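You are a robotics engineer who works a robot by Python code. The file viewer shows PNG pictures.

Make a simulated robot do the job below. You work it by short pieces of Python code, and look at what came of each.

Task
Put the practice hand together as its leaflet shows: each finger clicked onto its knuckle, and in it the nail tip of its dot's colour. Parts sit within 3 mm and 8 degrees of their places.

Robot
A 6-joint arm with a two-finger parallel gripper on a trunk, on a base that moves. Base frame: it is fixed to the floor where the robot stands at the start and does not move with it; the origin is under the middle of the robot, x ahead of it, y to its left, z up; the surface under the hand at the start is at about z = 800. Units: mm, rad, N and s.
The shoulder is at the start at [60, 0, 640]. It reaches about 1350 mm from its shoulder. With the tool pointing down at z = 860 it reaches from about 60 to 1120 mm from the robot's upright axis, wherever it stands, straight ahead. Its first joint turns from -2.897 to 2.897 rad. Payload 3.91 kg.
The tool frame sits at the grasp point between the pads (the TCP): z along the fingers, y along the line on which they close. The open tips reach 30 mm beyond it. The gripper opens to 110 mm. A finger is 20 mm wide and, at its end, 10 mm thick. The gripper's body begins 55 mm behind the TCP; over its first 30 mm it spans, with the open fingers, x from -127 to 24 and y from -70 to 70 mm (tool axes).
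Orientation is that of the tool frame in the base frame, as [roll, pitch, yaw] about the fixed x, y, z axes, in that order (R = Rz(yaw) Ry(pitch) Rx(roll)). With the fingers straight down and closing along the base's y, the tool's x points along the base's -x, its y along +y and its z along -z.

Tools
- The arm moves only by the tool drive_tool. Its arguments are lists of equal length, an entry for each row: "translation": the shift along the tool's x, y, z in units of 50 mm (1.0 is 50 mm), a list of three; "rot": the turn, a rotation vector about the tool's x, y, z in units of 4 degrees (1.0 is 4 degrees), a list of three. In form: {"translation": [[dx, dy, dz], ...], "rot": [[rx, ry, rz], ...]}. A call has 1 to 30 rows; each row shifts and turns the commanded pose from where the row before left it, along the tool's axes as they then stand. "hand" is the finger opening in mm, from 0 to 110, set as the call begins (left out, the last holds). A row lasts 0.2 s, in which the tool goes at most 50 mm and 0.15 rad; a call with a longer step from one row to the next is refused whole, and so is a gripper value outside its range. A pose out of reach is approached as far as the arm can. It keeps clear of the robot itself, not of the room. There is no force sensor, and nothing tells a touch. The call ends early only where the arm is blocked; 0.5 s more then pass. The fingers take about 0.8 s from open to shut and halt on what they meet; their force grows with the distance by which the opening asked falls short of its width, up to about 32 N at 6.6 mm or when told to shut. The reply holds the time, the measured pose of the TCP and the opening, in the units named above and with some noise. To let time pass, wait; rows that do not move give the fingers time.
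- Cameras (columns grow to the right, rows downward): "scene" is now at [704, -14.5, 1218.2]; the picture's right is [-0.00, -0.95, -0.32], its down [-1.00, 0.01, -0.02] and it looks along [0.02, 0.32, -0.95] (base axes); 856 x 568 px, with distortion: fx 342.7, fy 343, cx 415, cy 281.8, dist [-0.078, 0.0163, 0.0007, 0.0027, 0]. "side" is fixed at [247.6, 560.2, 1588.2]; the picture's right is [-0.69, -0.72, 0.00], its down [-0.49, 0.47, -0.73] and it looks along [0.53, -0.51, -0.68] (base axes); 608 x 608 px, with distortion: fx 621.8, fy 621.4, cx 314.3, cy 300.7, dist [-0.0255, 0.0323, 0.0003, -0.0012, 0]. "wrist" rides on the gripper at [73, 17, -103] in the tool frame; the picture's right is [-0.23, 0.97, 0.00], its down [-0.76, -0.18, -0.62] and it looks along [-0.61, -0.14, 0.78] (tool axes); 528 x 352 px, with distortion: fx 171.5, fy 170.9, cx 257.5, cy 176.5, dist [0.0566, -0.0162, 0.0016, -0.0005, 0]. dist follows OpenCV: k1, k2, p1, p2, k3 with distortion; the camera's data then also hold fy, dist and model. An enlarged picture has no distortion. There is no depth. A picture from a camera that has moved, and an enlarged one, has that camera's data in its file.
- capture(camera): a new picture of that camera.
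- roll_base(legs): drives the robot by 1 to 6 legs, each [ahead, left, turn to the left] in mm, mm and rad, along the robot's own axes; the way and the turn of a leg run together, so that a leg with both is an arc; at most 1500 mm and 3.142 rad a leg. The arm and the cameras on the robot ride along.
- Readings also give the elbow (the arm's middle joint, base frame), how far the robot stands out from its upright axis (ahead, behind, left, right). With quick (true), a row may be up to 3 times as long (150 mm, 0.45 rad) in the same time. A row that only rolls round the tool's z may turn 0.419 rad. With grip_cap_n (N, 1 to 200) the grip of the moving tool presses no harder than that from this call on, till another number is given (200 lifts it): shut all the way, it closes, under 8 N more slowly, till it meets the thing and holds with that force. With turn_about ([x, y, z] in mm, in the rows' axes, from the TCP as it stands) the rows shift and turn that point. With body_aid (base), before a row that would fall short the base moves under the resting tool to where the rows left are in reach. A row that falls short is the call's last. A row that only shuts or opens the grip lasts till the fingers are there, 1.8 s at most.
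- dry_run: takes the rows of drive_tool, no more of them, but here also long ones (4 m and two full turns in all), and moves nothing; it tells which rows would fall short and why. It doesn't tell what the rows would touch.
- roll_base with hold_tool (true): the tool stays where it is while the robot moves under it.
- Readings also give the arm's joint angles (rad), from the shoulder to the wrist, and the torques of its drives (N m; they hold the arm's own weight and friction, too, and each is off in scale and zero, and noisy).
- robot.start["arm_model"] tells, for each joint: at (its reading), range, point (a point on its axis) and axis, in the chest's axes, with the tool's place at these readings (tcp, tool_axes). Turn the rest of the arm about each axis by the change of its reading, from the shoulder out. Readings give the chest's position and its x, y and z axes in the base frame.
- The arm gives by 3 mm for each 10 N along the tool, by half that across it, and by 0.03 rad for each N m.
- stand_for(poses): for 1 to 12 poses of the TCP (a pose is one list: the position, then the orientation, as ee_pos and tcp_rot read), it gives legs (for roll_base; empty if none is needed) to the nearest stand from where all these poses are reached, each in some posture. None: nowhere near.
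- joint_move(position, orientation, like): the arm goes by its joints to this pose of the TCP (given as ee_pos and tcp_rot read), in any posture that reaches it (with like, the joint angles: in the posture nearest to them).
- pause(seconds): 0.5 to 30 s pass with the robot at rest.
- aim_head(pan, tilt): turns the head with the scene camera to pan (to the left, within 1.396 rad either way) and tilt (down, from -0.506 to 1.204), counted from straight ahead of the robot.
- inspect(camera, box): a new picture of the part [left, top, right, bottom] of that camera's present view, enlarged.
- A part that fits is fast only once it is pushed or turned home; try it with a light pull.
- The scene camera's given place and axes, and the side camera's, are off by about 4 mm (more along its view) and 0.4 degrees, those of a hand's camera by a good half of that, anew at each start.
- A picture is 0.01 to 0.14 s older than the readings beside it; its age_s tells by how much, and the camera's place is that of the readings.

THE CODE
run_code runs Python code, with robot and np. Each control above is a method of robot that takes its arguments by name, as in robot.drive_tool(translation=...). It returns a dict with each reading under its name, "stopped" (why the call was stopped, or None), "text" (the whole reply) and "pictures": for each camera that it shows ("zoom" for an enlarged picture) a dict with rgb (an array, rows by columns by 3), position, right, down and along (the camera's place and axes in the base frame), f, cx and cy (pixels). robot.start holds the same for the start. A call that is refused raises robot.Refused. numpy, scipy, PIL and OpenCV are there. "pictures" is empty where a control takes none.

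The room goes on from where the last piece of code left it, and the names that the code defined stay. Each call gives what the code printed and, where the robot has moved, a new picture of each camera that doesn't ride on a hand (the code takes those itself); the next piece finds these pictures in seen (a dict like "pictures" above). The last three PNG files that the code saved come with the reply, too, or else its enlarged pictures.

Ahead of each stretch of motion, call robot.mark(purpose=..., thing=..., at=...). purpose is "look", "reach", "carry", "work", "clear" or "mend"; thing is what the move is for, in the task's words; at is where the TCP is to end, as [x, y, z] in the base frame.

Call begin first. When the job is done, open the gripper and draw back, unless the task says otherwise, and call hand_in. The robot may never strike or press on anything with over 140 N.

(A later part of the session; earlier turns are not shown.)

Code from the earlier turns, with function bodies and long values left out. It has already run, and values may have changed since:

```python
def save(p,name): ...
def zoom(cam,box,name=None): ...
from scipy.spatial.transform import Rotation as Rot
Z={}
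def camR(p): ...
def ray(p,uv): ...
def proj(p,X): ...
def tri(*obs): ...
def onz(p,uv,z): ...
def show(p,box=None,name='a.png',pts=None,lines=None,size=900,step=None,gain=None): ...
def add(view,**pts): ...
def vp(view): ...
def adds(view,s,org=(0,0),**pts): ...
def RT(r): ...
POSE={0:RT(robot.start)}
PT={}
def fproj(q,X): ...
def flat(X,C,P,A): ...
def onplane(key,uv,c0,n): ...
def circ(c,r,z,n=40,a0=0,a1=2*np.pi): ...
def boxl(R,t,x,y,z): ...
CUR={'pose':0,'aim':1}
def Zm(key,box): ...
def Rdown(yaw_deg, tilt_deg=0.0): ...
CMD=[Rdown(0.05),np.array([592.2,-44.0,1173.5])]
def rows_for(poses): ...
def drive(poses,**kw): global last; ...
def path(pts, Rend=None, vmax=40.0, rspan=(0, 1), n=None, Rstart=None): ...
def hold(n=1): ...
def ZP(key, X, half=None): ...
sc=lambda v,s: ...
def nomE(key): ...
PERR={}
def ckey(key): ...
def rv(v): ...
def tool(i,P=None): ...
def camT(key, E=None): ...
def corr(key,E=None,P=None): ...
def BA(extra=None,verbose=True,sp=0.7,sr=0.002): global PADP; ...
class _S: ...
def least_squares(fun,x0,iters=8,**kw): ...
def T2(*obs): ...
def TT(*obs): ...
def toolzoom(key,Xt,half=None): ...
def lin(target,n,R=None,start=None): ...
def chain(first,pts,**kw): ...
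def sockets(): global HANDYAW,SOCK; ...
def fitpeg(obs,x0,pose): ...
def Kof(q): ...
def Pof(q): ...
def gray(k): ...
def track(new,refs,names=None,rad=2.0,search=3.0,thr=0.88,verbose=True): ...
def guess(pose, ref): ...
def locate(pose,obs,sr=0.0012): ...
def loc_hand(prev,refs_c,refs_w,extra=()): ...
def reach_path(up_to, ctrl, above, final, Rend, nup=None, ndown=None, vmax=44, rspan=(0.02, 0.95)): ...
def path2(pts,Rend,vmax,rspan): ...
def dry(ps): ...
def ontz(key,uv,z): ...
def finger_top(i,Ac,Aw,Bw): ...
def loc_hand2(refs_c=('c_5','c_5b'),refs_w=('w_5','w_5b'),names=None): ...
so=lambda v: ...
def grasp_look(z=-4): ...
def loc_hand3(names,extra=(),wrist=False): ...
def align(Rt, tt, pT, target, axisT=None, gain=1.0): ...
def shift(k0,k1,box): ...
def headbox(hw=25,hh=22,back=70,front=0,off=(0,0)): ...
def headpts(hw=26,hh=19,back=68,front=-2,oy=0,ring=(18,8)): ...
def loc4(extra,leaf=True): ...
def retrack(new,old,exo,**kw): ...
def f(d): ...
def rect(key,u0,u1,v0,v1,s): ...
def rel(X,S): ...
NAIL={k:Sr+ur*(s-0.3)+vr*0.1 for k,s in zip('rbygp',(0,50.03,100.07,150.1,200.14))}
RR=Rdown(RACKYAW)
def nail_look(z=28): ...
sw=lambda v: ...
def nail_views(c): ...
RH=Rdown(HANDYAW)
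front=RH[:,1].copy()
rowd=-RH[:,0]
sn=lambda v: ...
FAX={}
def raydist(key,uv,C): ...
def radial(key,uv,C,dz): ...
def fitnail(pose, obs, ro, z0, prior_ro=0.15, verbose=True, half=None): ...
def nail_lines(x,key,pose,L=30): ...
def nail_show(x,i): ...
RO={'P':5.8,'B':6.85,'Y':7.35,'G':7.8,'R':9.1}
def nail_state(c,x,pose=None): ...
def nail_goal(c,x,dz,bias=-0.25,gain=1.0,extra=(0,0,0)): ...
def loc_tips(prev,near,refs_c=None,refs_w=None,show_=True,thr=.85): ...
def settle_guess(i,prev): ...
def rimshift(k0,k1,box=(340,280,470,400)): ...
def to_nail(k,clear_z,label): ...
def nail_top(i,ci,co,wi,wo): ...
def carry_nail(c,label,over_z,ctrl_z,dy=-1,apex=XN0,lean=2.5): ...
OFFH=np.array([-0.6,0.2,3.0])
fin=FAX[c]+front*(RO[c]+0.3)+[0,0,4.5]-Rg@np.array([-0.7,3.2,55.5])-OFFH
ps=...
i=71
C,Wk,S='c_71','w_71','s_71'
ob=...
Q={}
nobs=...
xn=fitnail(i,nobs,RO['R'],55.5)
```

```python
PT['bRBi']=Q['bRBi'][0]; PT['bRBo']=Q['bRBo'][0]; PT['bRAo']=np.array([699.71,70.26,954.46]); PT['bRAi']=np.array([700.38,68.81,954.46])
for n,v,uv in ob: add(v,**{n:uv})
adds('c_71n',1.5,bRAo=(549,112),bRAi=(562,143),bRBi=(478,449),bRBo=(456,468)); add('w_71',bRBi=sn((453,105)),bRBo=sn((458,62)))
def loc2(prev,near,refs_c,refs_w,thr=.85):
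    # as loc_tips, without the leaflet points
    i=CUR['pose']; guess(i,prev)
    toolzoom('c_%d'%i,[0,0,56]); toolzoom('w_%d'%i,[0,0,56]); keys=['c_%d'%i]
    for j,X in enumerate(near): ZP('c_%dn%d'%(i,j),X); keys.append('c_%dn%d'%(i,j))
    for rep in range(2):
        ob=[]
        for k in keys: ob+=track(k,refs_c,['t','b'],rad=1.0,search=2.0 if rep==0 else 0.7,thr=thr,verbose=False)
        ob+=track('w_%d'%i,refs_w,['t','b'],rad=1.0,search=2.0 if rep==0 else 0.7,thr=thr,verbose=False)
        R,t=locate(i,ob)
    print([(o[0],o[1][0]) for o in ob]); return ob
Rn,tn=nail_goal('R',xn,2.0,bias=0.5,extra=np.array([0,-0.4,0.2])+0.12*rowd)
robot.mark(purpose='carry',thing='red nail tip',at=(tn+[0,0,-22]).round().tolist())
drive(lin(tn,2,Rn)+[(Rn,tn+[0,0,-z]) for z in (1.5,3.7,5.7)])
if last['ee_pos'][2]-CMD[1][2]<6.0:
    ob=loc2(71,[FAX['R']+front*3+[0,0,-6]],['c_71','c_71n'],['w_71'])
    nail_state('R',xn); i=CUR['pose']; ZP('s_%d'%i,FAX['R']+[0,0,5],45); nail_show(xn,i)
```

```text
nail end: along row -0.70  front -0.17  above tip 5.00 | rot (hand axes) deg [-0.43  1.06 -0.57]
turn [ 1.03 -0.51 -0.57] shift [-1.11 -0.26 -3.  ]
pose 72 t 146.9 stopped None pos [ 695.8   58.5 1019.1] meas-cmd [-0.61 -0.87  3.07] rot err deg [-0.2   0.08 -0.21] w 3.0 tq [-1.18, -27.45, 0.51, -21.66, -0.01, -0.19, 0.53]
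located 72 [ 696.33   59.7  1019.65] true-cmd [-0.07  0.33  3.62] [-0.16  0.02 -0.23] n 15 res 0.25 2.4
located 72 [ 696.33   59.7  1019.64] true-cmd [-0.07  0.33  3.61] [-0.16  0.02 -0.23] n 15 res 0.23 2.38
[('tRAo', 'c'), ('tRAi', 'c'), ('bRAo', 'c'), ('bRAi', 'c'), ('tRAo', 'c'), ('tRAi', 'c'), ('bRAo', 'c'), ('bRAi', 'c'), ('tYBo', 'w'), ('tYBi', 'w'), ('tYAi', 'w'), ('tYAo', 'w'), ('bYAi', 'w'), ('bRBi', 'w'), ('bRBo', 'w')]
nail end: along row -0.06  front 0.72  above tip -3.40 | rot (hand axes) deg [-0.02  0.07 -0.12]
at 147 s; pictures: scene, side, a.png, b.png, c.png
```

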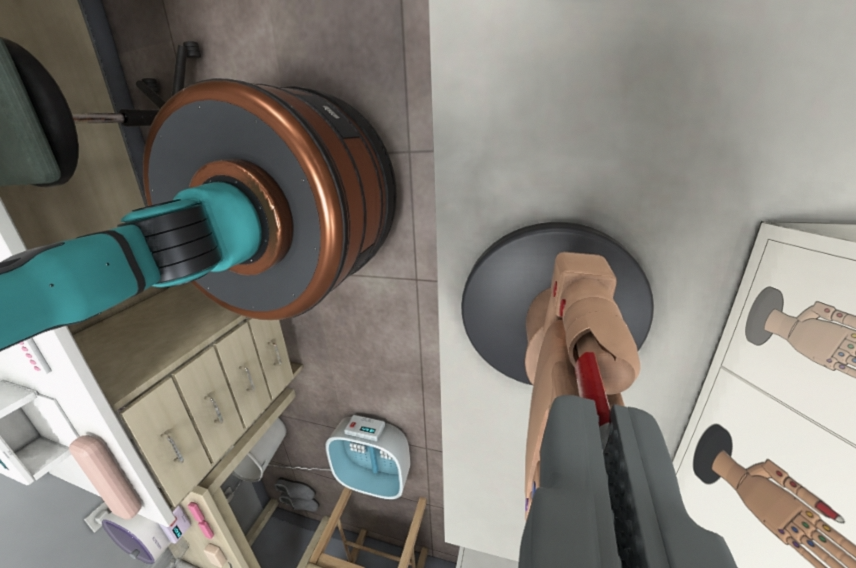

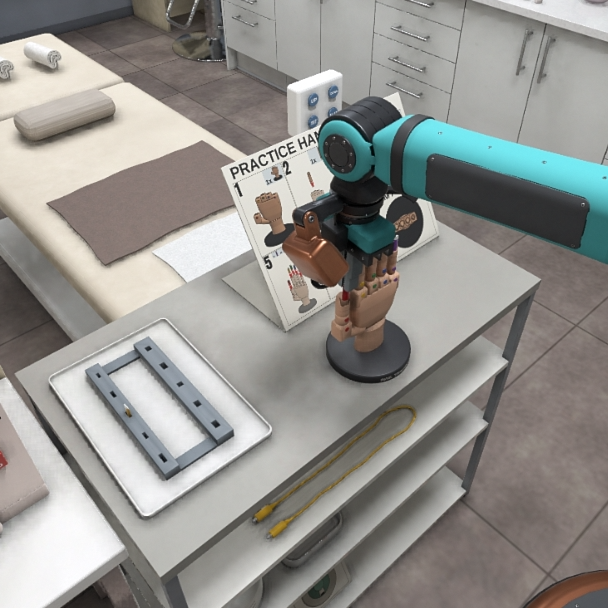

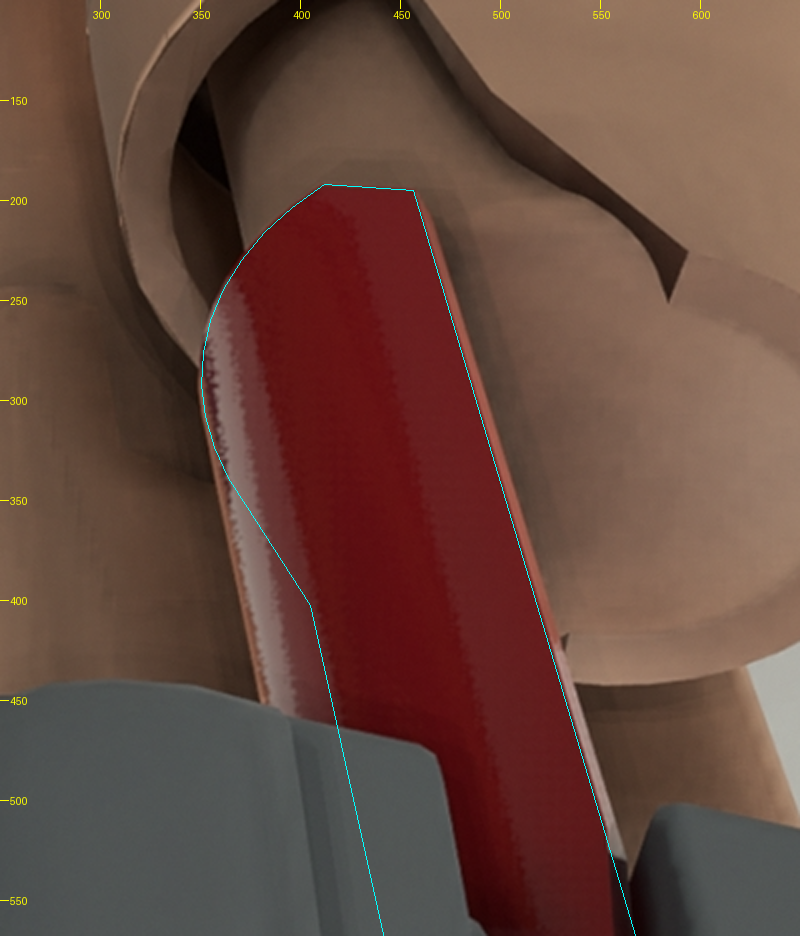

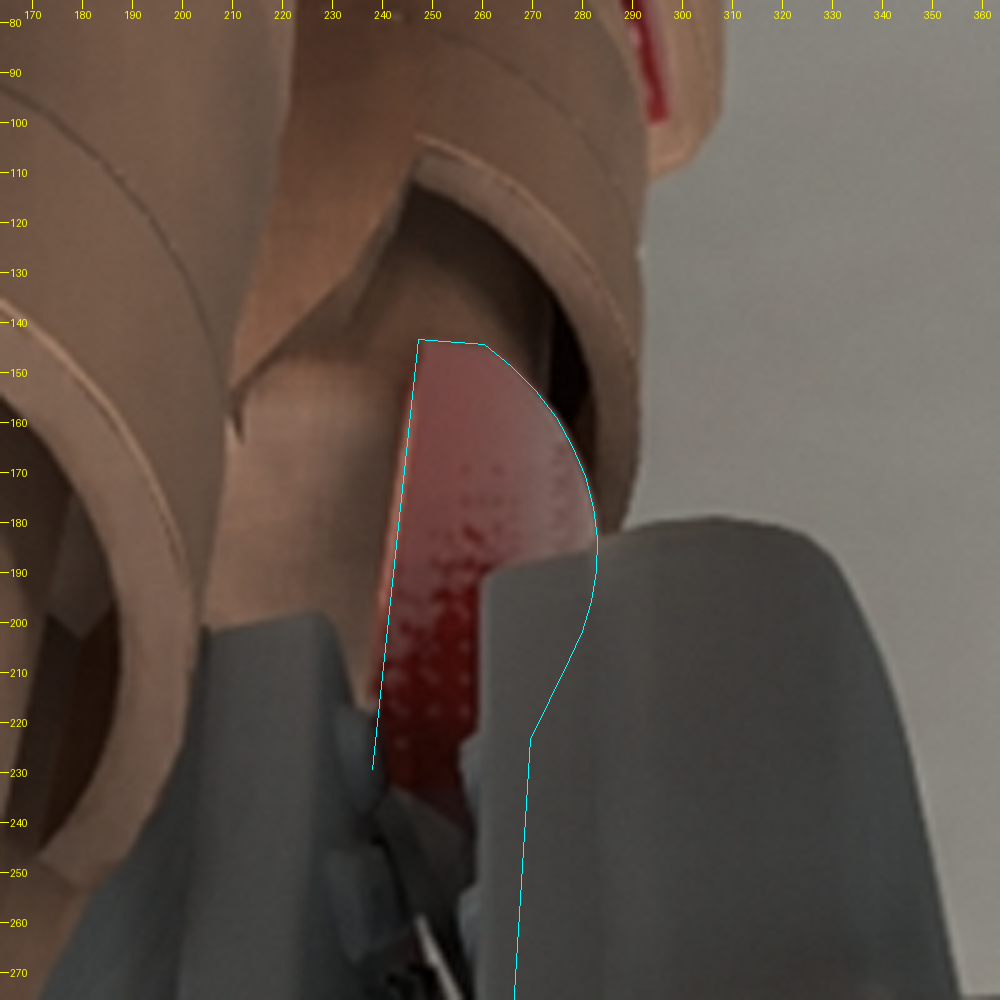

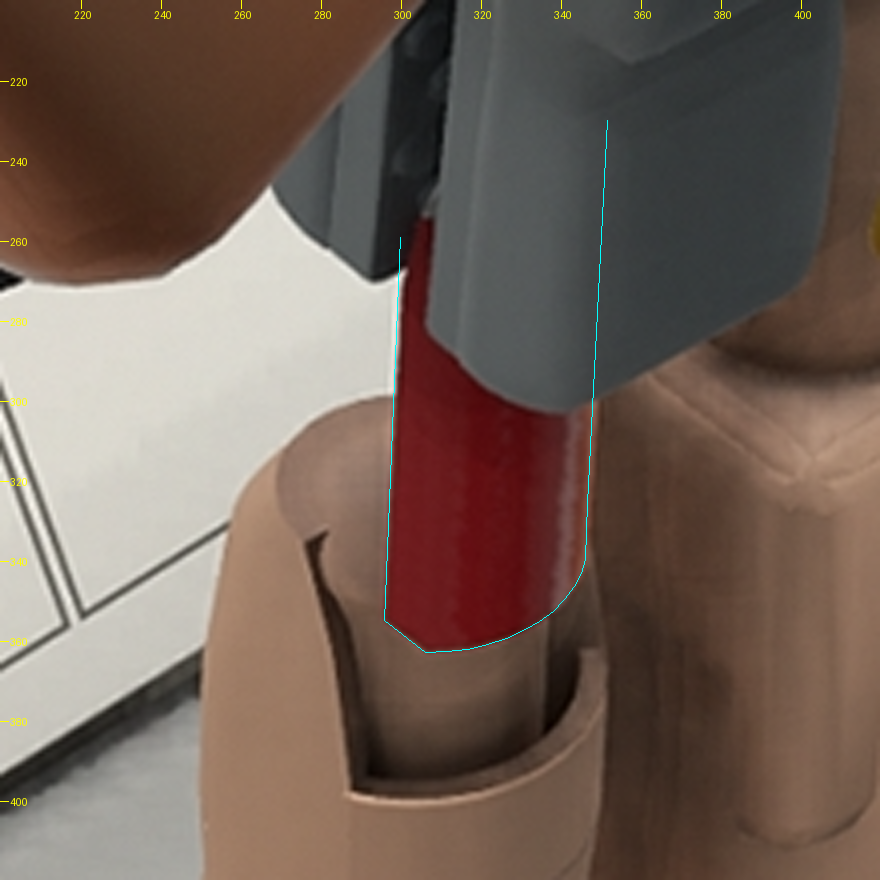

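```python
t0=CMD[1].copy(); d=-0.82*front+0.15*rowd
ps=[(CMD[0],t0+[0,0,-z]+d*min(1,z/5.5)) for z in (2.7,6,8.6)]
robot.mark(purpose='work',thing='red nail tip',at=(t0+[0,0,-16]).round().tolist())
drive(ps)
if last['ee_pos'][2]-CMD[1][2]<6.0:
    ob=loc2(72,[FAX['R']+front*3+[0,0,-6]],['c_71','c_71n'],['w_71'])
    nail_state('R',xn); i=CUR['pose']; ZP('s_%d'%i,FAX['R']+[0,0,5],45); nail_show(xn,i)
    ZP('s_%db'%i,FAX['G']+[0,0,0],80); show(Z['s_%db'%i],None,'c.png',size=900)
```

```text
pose 73 t 148.0 stopped None pos [ 697.3   60.2 1010.5] meas-cmd [0.06 0.74 3.07] rot err deg [-0.3   0.21 -0.09] w 2.9 tq [-0.92, -28.39, 0.49, -21.44, 0.19, -0.26, 0.47]
located 73 [ 696.82   60.32 1010.73] true-cmd [-0.42  0.87  3.29] [-0.23  0.05 -0.14] n 12 res 0.39 0.72
located 73 [ 696.82   60.32 1010.73] true-cmd [-0.42  0.87  3.29] [-0.23  0.05 -0.14] n 12 res 0.39 0.72
[('tRAo', 'c'), ('tRAi', 'c'), ('bRAo', 'c'), ('bRAi', 'c'), ('tRAo', 'c'), ('tRAi', 'c'), ('bRAo', 'c'), ('bRAi', 'c'), ('tYBo', 'w'), ('tYBi', 'w'), ('bYAi', 'w'), ('bRBi', 'w')]
nail end: along row 0.53  front 0.32  above tip -12.31 | rot (hand axes) deg [-0.05  0.14 -0.21]
at 148 s; pictures: scene, side, a.png, b.png, c.png
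```

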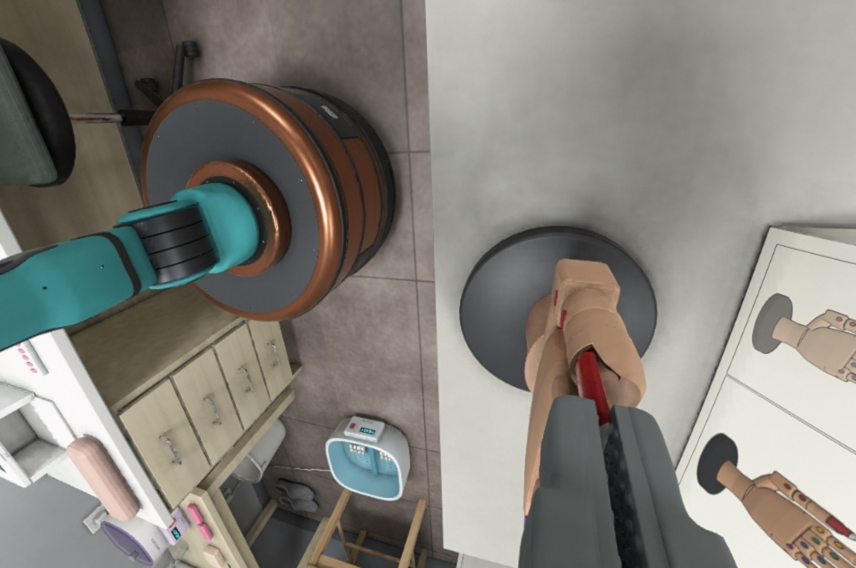

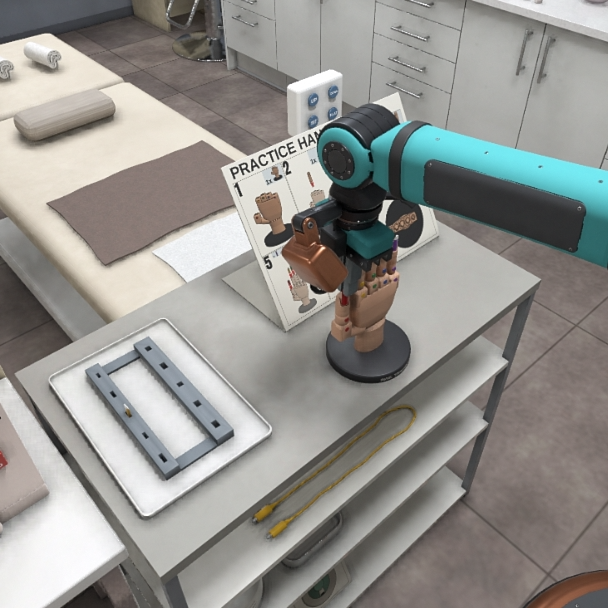

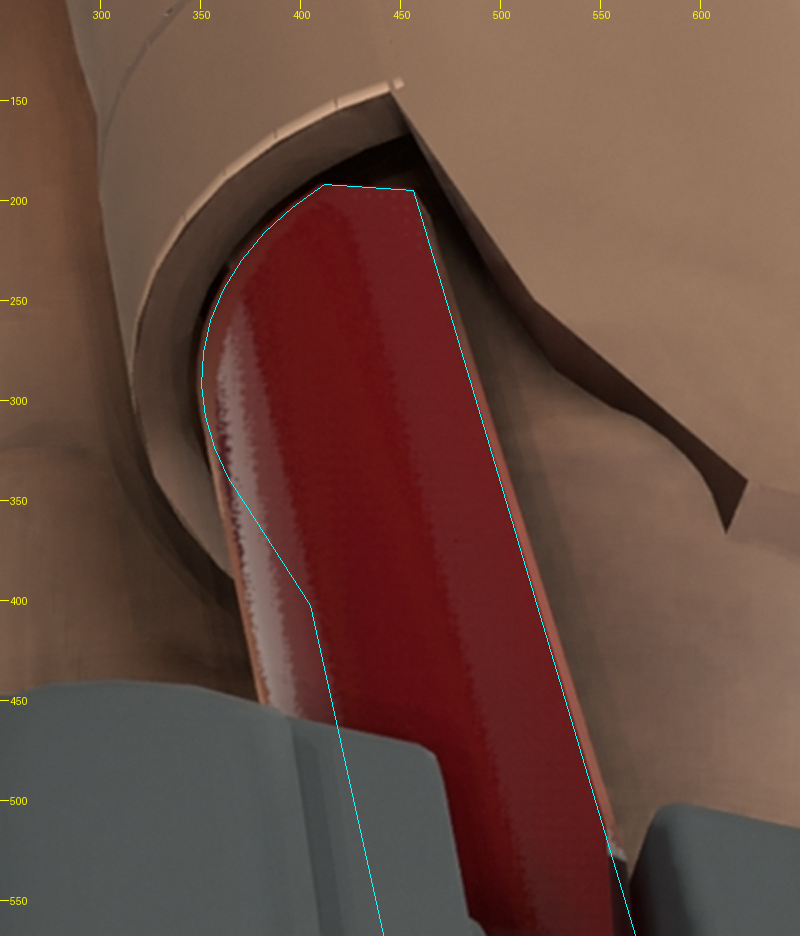

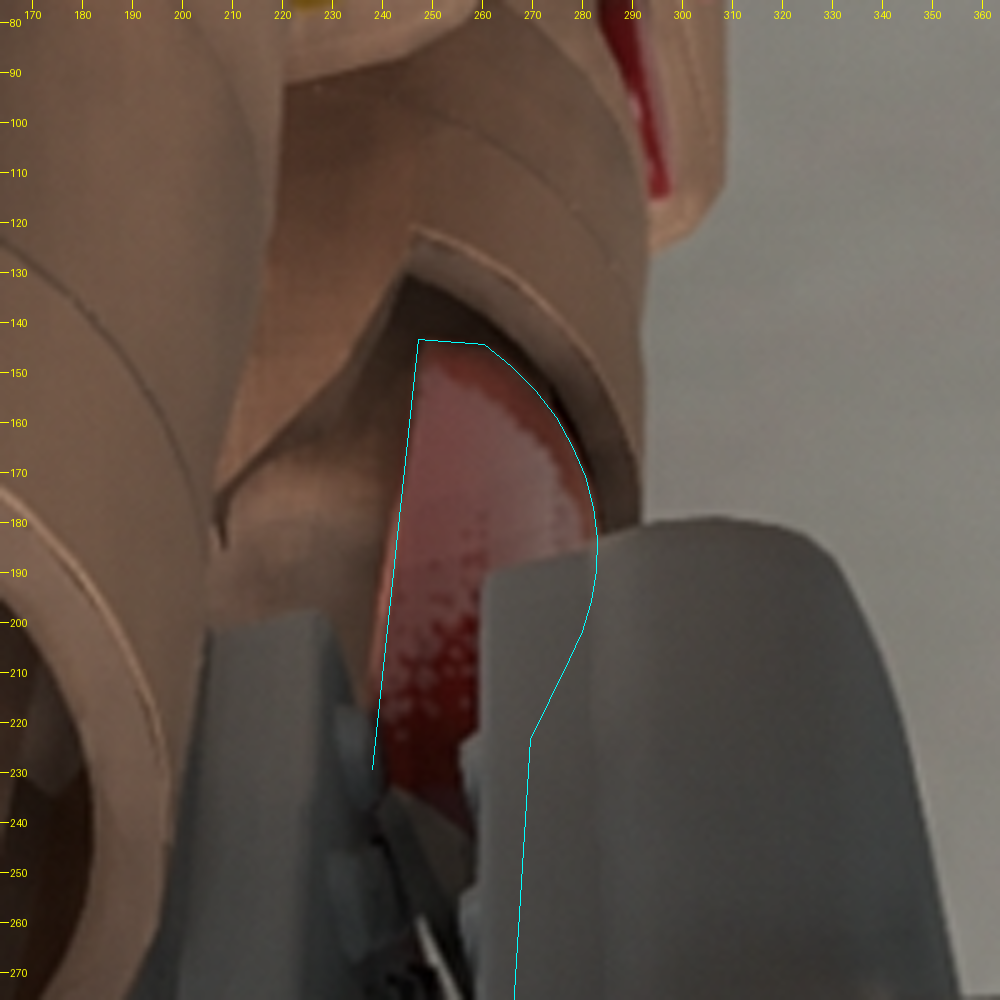

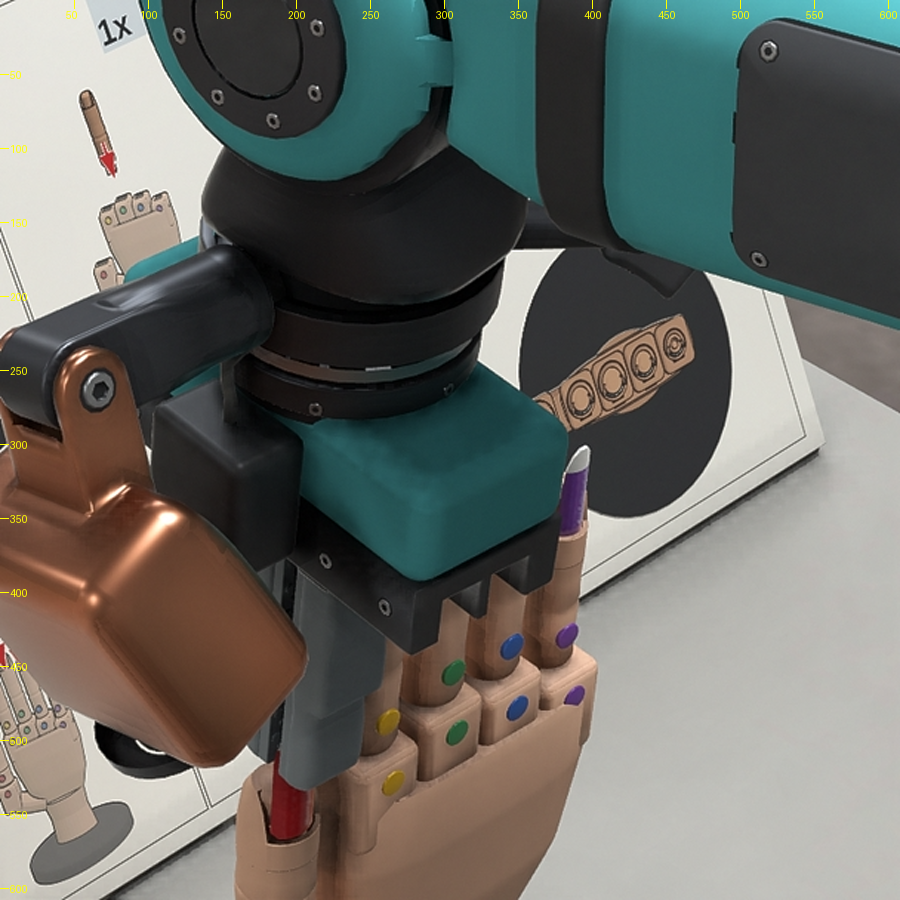

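```python
t0=CMD[1].copy(); d=-0.48*front-0.42*rowd
drive([(CMD[0],t0+[0,0,-z]+d) for z in (0.1,1.2,4.3)])
tq=last['joint torques']
if last['ee_pos'][2]-CMD[1][2]<5.5 and tq[3]<-19.3:
    t1=CMD[1].copy()
    drive([(CMD[0],t1+[0,0,-z]) for z in (2.8,5.5,7.7,8.9,8.9)])
    nail_views('R')
else:
    ob=loc2(73,[FAX['R']+front*3+[0,0,-6]],['c_71','c_71n'],['w_71'])
    nail_state('R',xn); i=CUR['pose']; ZP('s_%d'%i,FAX['R']+[0,0,5],45); nail_show(xn,i)
```

```text
pose 74 t 149.0 stopped None pos [ 696.7   59.9 1007.8] meas-cmd [-0.98  0.9   4.67] rot err deg [-0.19  0.2  -0.09] w 2.9 tq [1.77, -27.44, 0.25, -21.03, -0.29, -0.33, 0.47]
pose 75 t 150.0 stopped None pos [696.6  59.5 999.9] meas-cmd [-1.08  0.5   5.67] rot err deg [-0.12  0.31 -0.21] w 2.9 tq [2.2, -22.99, 0.87, -18.02, -0.36, -0.85, 0.49]
at 150 s; pictures: scene, side, a.png, b.png, c.png
```

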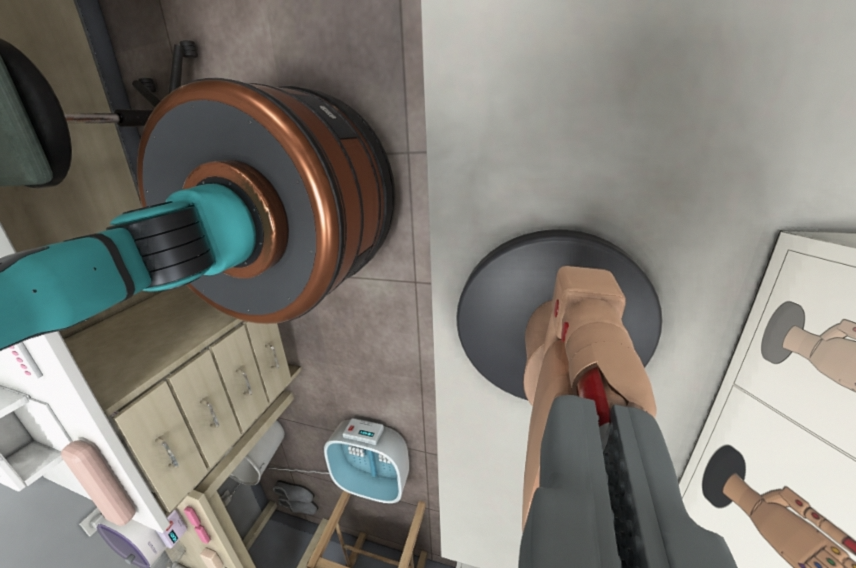

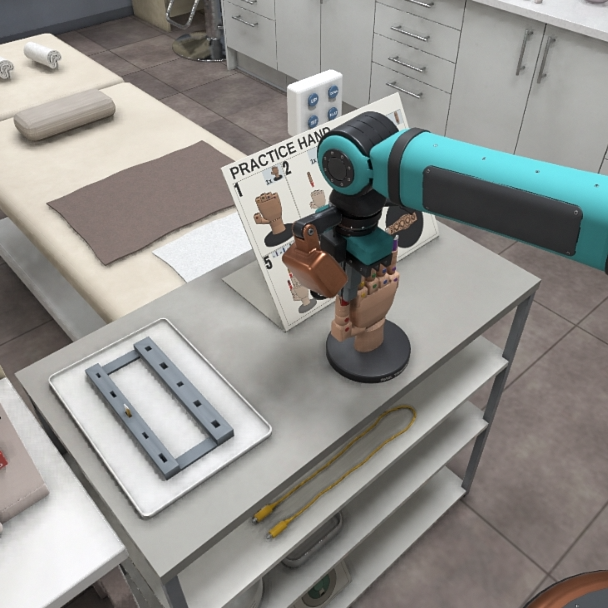

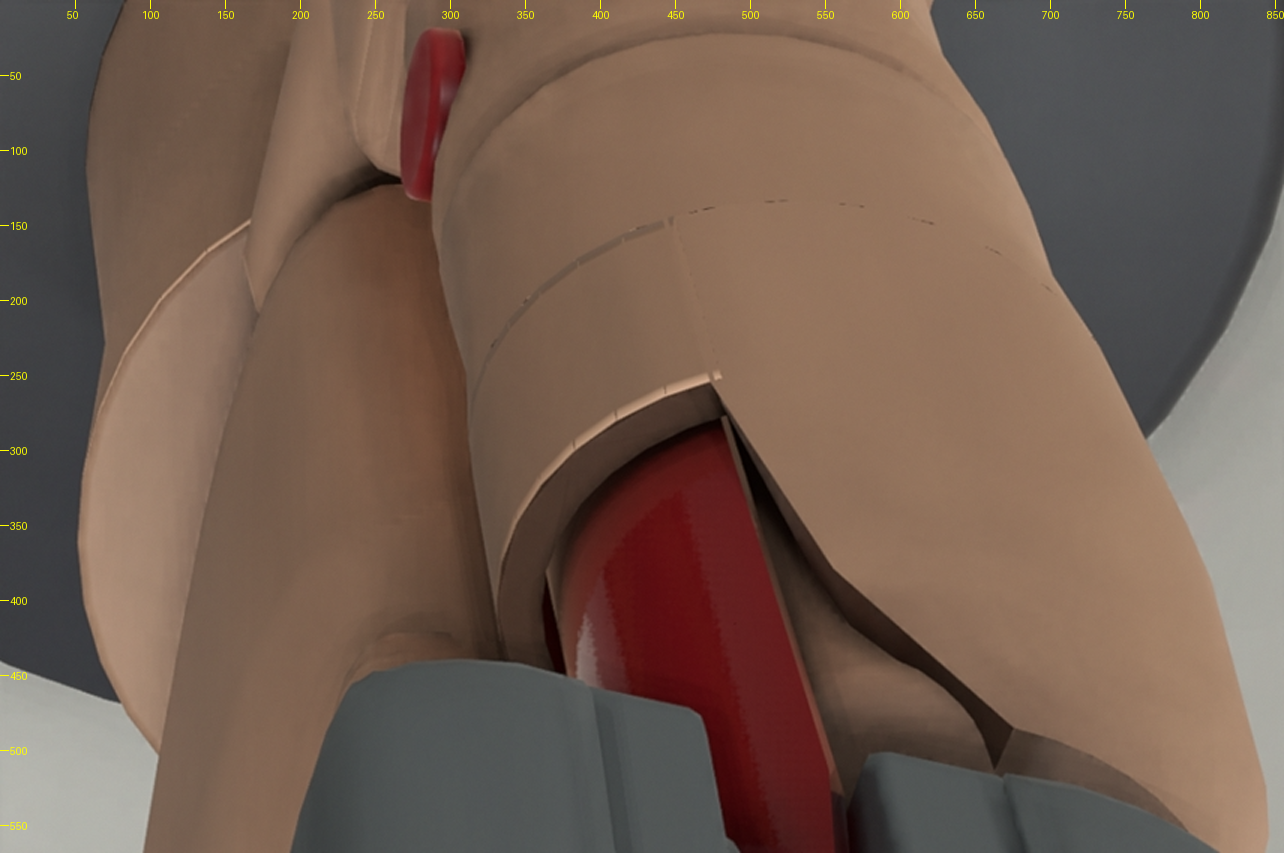

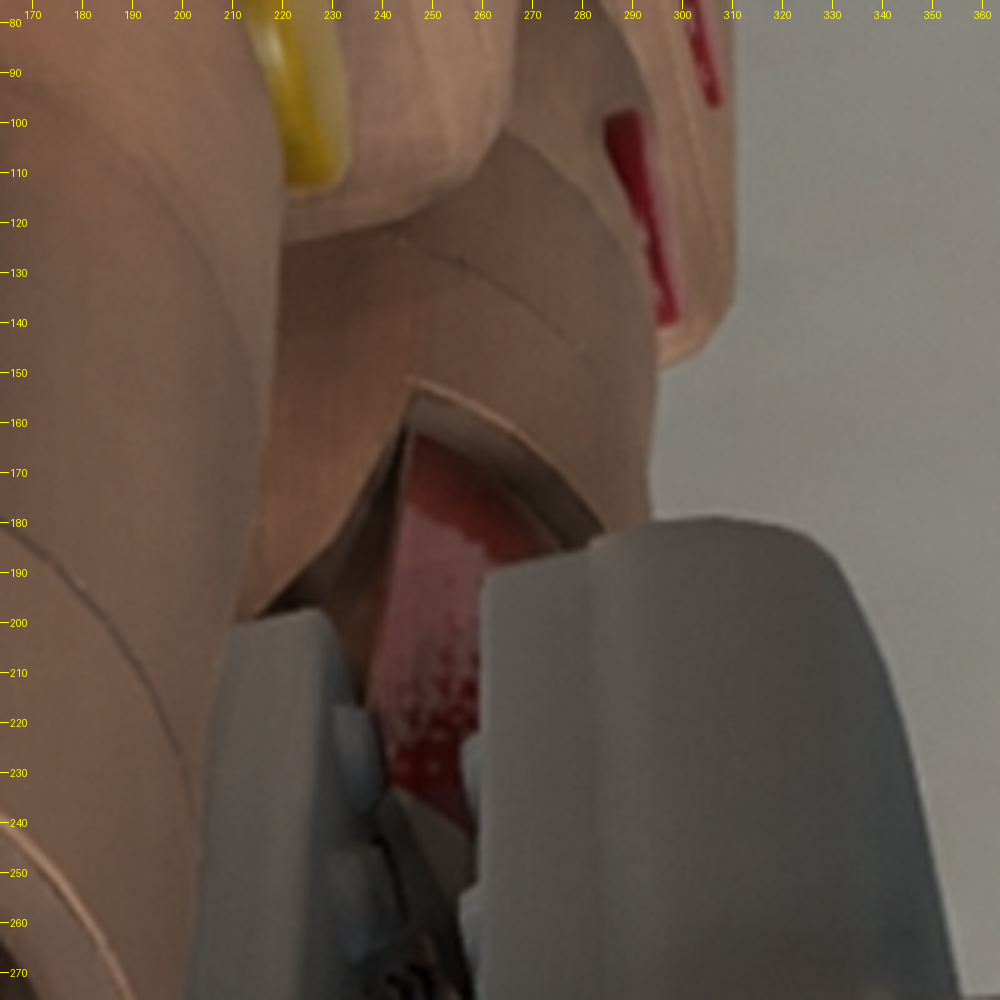

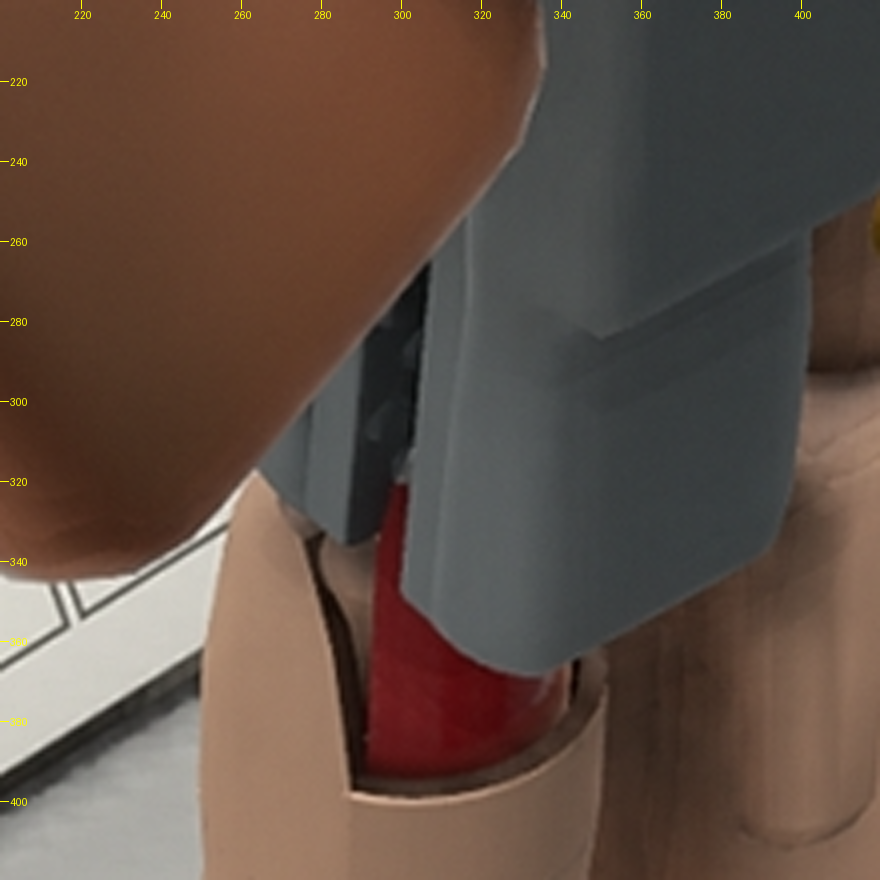

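```python
robot.mark(purpose='clear',thing='red nail tip',at=(CMD[1]+[0,0,8]).round().tolist())
drive([(CMD[0],CMD[1]+[0,0,1.2]),(CMD[0],CMD[1]+[0,0,2.3])],hand=20)
if last['width']>15:
    OFFR=np.array([-0.7,0.6,2.4])
    fin=NAIL['y']+[0,0,30-11.3]-OFFR; b=CMD[1].copy()
    up=[(CMD[0],b+[0,0,z]) for z in (9,26)]
    keep=[CMD[0].copy(),CMD[1].copy()]; CMD[0],CMD[1]=up[-1]
    try: mid=path2([b*[1,1,0]+[0,30,1085],fin*[1,1,0]+[-5,-15,1020],fin+[0,0,35]],RR,38,(0.1,0.97))
    finally: CMD[0],CMD[1]=keep
    ps=up+mid+[(RR,fin+[0,0,z]) for z in (18,7,1.5,0)]
    print(np.array([np.r_[p[1],np.degrees(Rot.from_matrix(p[0]@RH.T).as_rotvec())[2]] for p in ps]).round(0)); dry(ps)
    robot.mark(purpose='reach',thing='yellow nail tip',at=fin.round().tolist())
    drive(ps); nail_look()
```

```text
pose 76 t 150.8 stopped None pos [ 697.    58.6 1000.4] meas-cmd [-0.68 -0.4   3.87] rot err deg [-0.16 -0.15 -0.1 ] w 19.8 tq [0.41, -28.14, 0.95, -21.22, -0.02, -0.09, 0.49]
[[ 698.   59. 1006.   -1.]
 [ 698.   59. 1023.   -1.]
 [ 702.   76. 1038.   -1.]
 [ 713.  100. 1045.   -6.]
 [ 726.  128. 1047.  -14.]
 [ 740.  157. 1044.  -22.]
 [ 756.  188. 1038.  -29.]
 [ 772.  220. 1029.  -37.]
 [ 789.  251. 1017.  -45.]
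 [ 804.  280. 1002.  -53.]
 [ 819.  307.  985.  -61.]
 [ 831.  331.  965.  -69.]
 [ 841.  349.  943.  -76.]
 [ 847.  362.  920.  -84.]
 [ 850.  368.  897.  -89.]
 [ 850.  368.  880.  -89.]
 [ 850.  368.  869.  -89.]
 [ 850.  368.  863.  -89.]
 [ 850.  368.  862.  -89.]]
19 every row is in reach
pose 77 t 155.5 stopped None pos [850.2 366.7 864.6] meas-cmd [ 0.12 -0.94  2.9 ] rot err deg [-0.28 -0.21  0.02] w 19.8 tq [1.09, -51.05, 1.01, -21.28, 0.02, -0.15, 0.53]
at 156 s; pictures: scene, side, a.png, b.png
```

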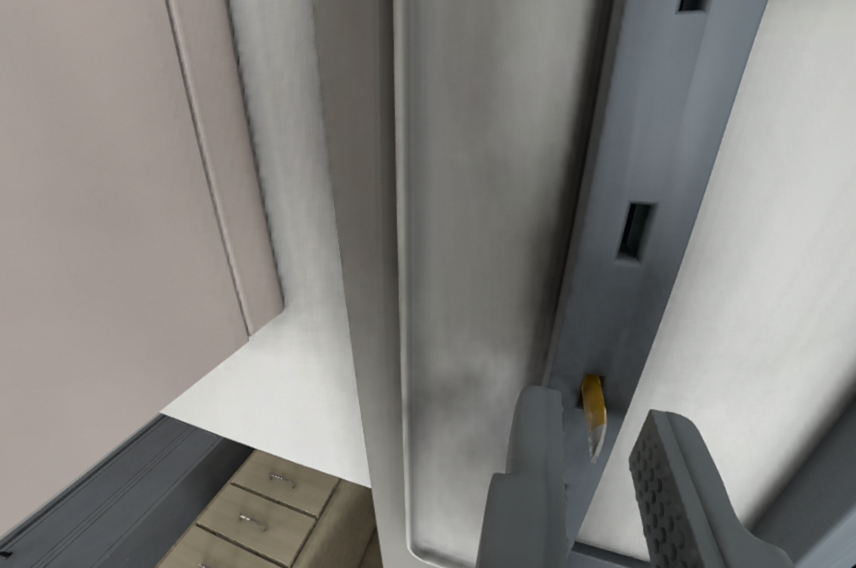

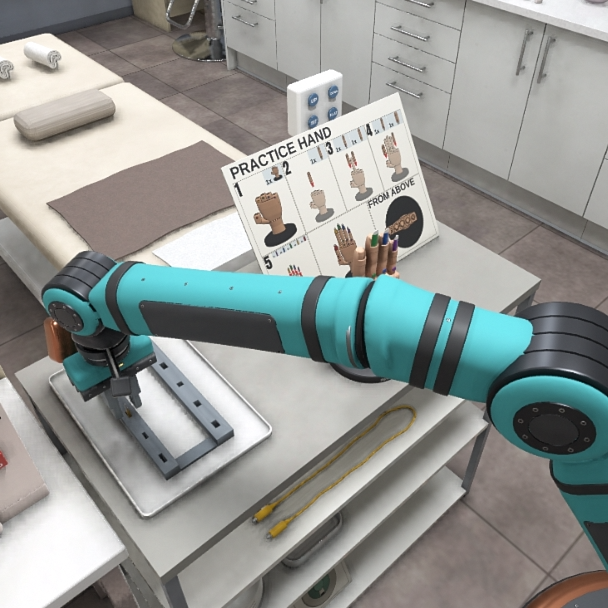

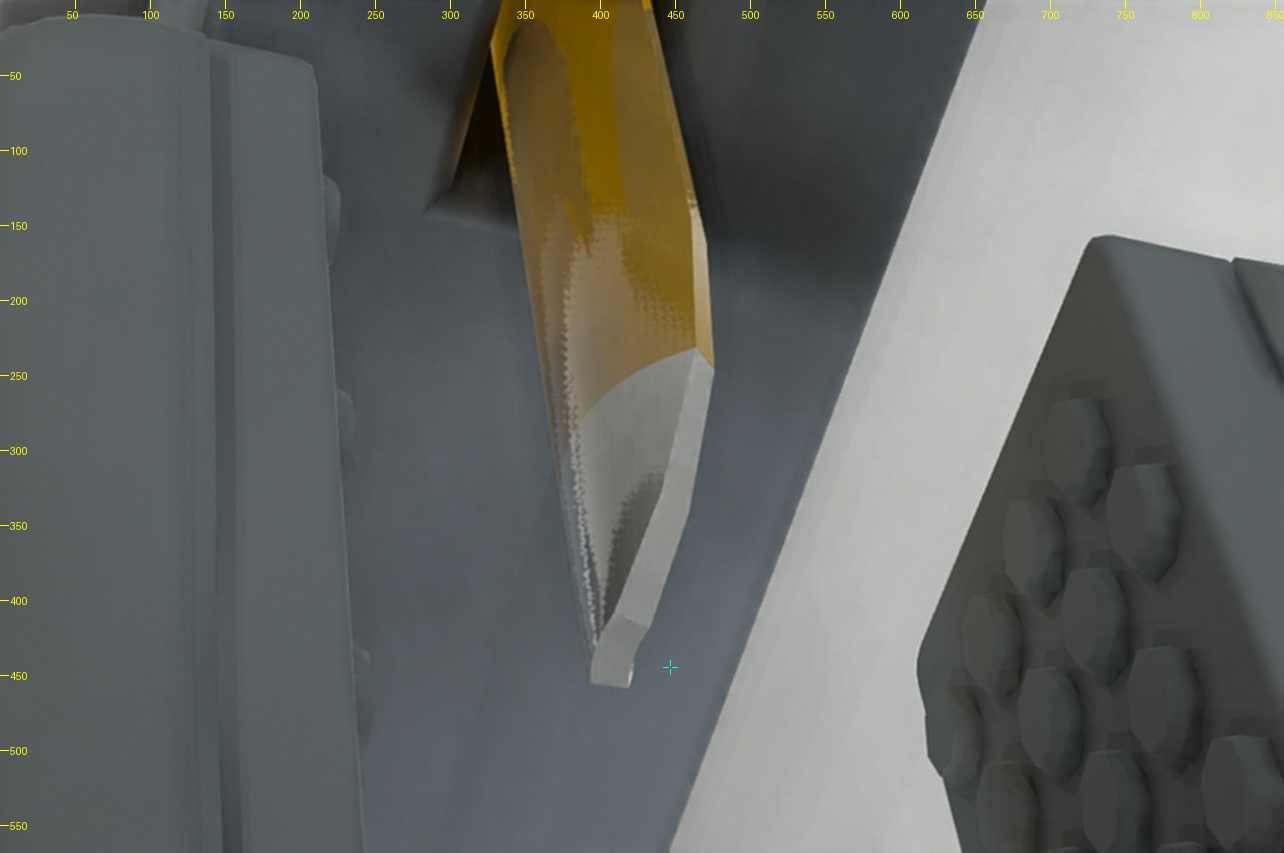

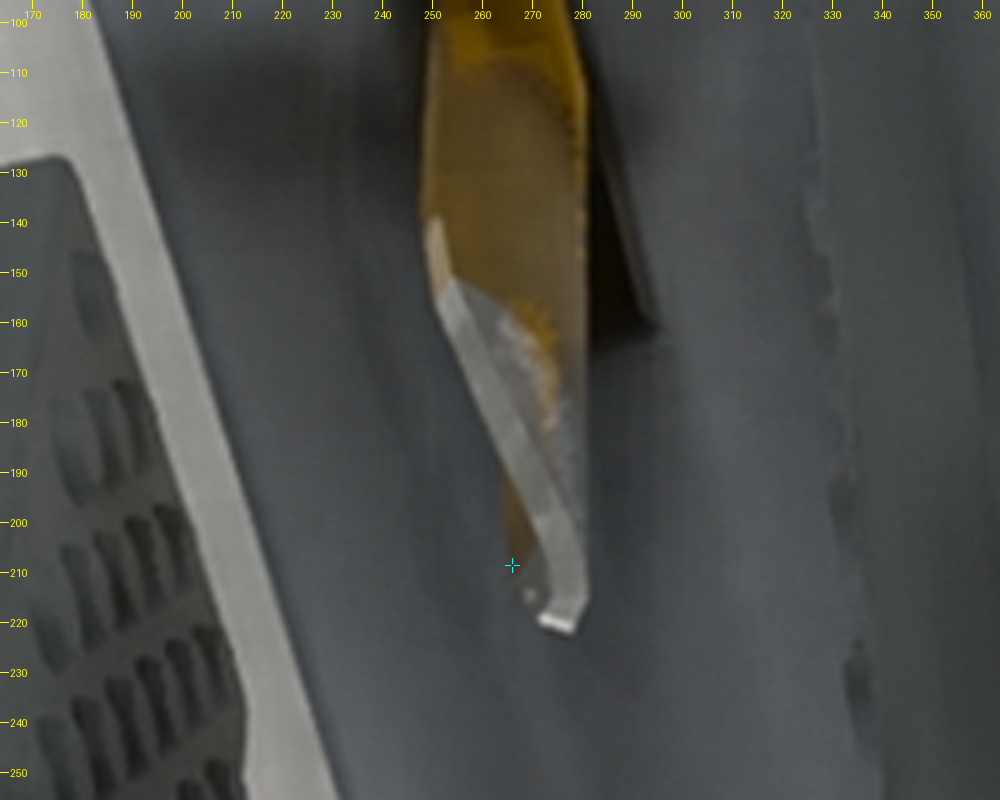

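```python
i=CUR['pose']
nail_top(i,(649,628),(620,615),(552,599),(588,600))
nail_top(i,(628,687),(590,683),(535,518),(566,509))
```

```text
(array([-1.3 ,  0.82, 18.72]), [0.01, 0.01]) (array([-1.56,  1.72, 18.68]), [0.07, 0.07])
(array([ 1.3 ,  0.89, 18.76]), [0.05, 0.05]) (array([ 1.45,  1.84, 18.66]), [0.02, 0.02])
at 156 s; pictures: none, as the robot has not moved
```

```python
drive(hold(1),hand=0); nail_look()
```

```text
pose 78 t 156.1 stopped None pos [850.1 366.6 864.9] meas-cmd [ 0.02 -1.04  3.2 ] rot err deg [-0.44 -0.15  0.01] w 2.2 tq [0.02, -50.37, 0.65, -20.82, -0.1, -0.23, 0.53]
at 156 s; pictures: scene, side, a.png, b.png
```

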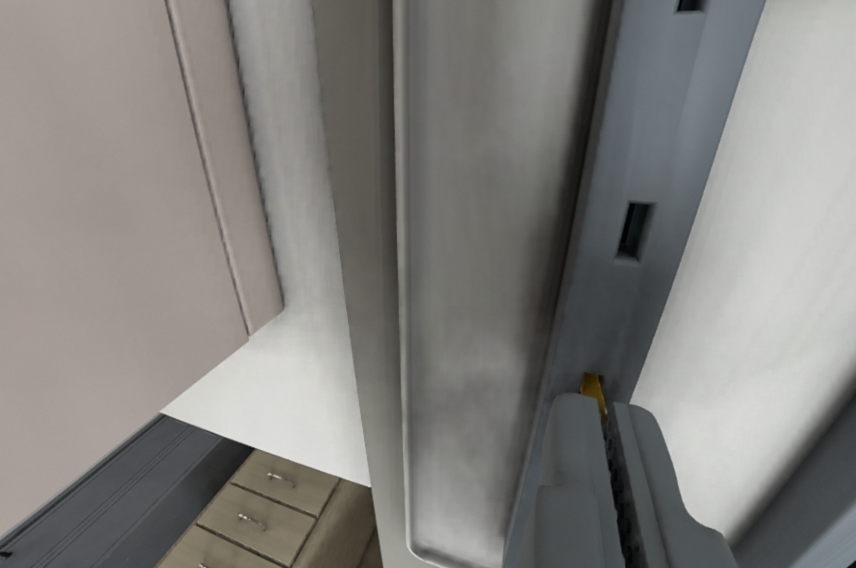

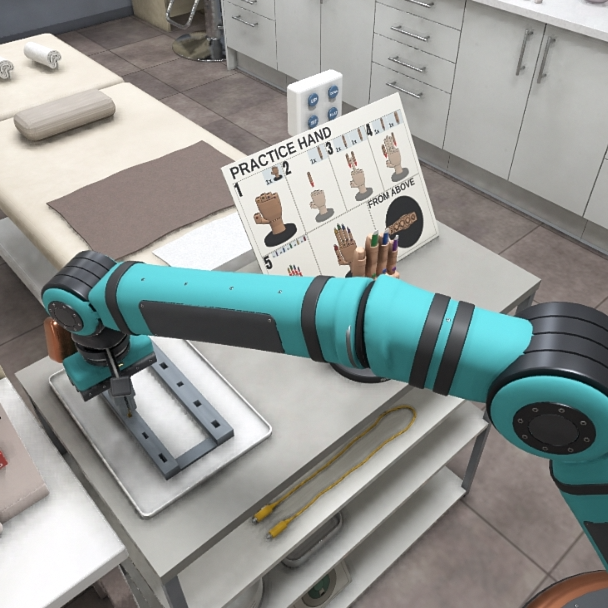

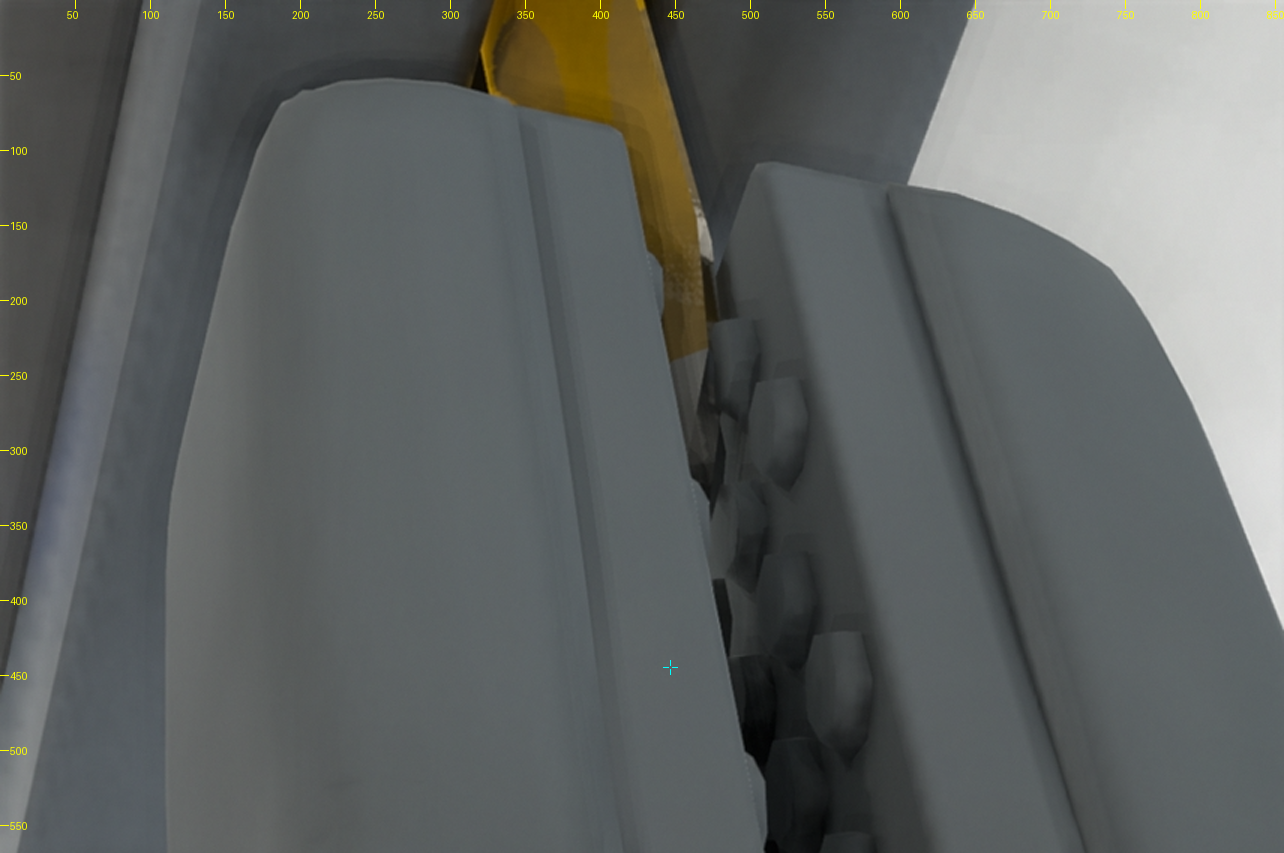

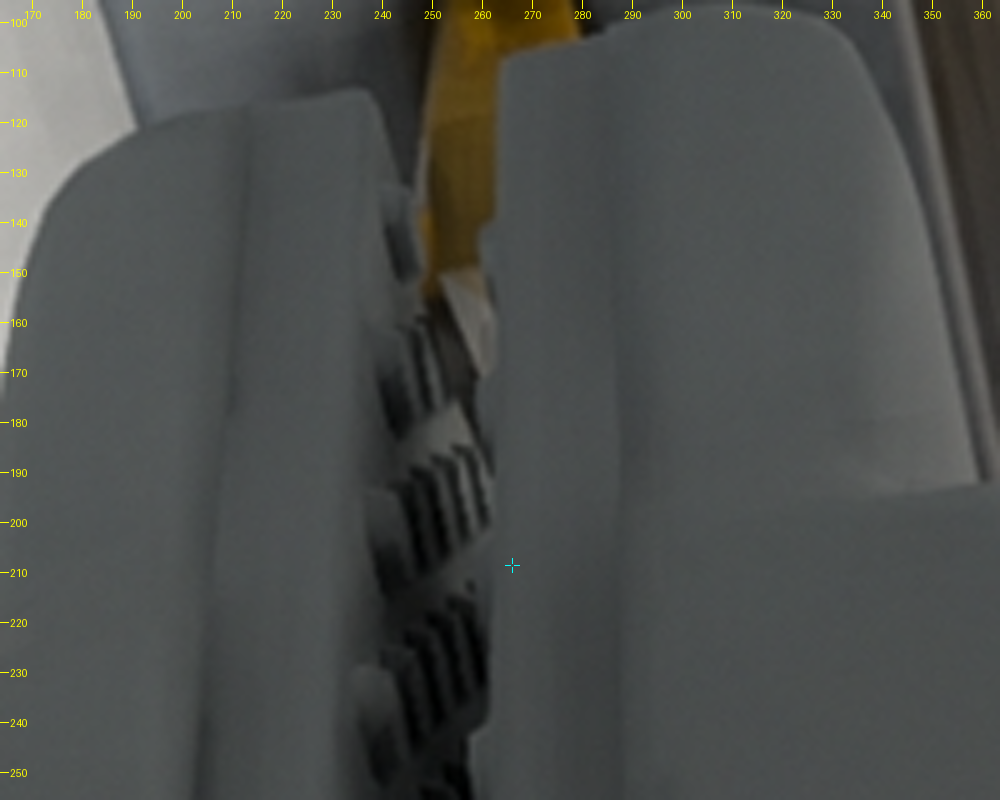

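```python
OFFH=np.array([-0.5,0.2,3.7]); c='Y'
Rg=rv(np.radians(2.1)*RH[:,0])@RH
fin=FAX[c]+front*(RO[c]+0.4)+[0,0,4.5]-Rg@np.array([0.1,2.9,56.4])-OFFH; print(fin)
ps=reach_path(CMD[1][2]+26,[CMD[1]*[1,1,0]+[-5,-10,1065],fin*[1,1,0]+[2,30,1180]],fin+[0,1,25],fin,Rg,nup=3,ndown=4,vmax=45,rspan=(0.1,0.92))
print(np.array([np.r_[p[1],np.degrees(Rot.from_matrix(p[0]@RH.T).as_rotvec())[2]] for p in ps]).round(0)); dry(ps)
robot.mark(purpose='carry',thing='yellow nail tip',at=(fin+[0,0,-25]).round().tolist())
drive(ps); i=CUR['pose']; PERR[i]=np.r_[CMD[1]+OFFH-POSE[i][1],0,0,0]
nail_views('Y')
```

```text
[ 696.14   31.11 1094.58]
[[ 850.  368.  867.  -89.]
 [ 850.  368.  876.  -89.]
 [ 850.  368.  888.  -89.]
 [ 848.  364.  914.  -89.]
 [ 844.  356.  942.  -84.]
 [ 837.  341.  971.  -77.]
 [ 827.  322.  999.  -69.]
 [ 816.  297. 1026.  -61.]
 [ 802.  269. 1051.  -53.]
 [ 787.  239. 1074.  -46.]
 [ 772.  207. 1093.  -38.]
 [ 756.  174. 1109.  -30.]
 [ 741.  141. 1122.  -22.]
 [ 727.  110. 1131.  -15.]
 [ 713.   80. 1136.   -7.]
 [ 702.   52. 1134.   -0.]
 [ 696.   32. 1120.   -0.]
 [ 696.   32. 1111.    0.]
 [ 696.   31. 1103.    0.]
 [ 696.   31. 1098.    0.]
 [ 696.   31. 1095.    0.]]
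21 every row is in reach
pose 79 t 161.4 stopped None pos [ 695.1   30.3 1098.4] meas-cmd [-1.04 -0.81  3.82] rot err deg [ 0.05 -0.12  0.08] w 2.2 tq [-0.28, -27.44, 0.99, -20.96, -0.01, -0.25, 0.55]
at 161 s; pictures: scene, side, a.png, b.png, c.png
```

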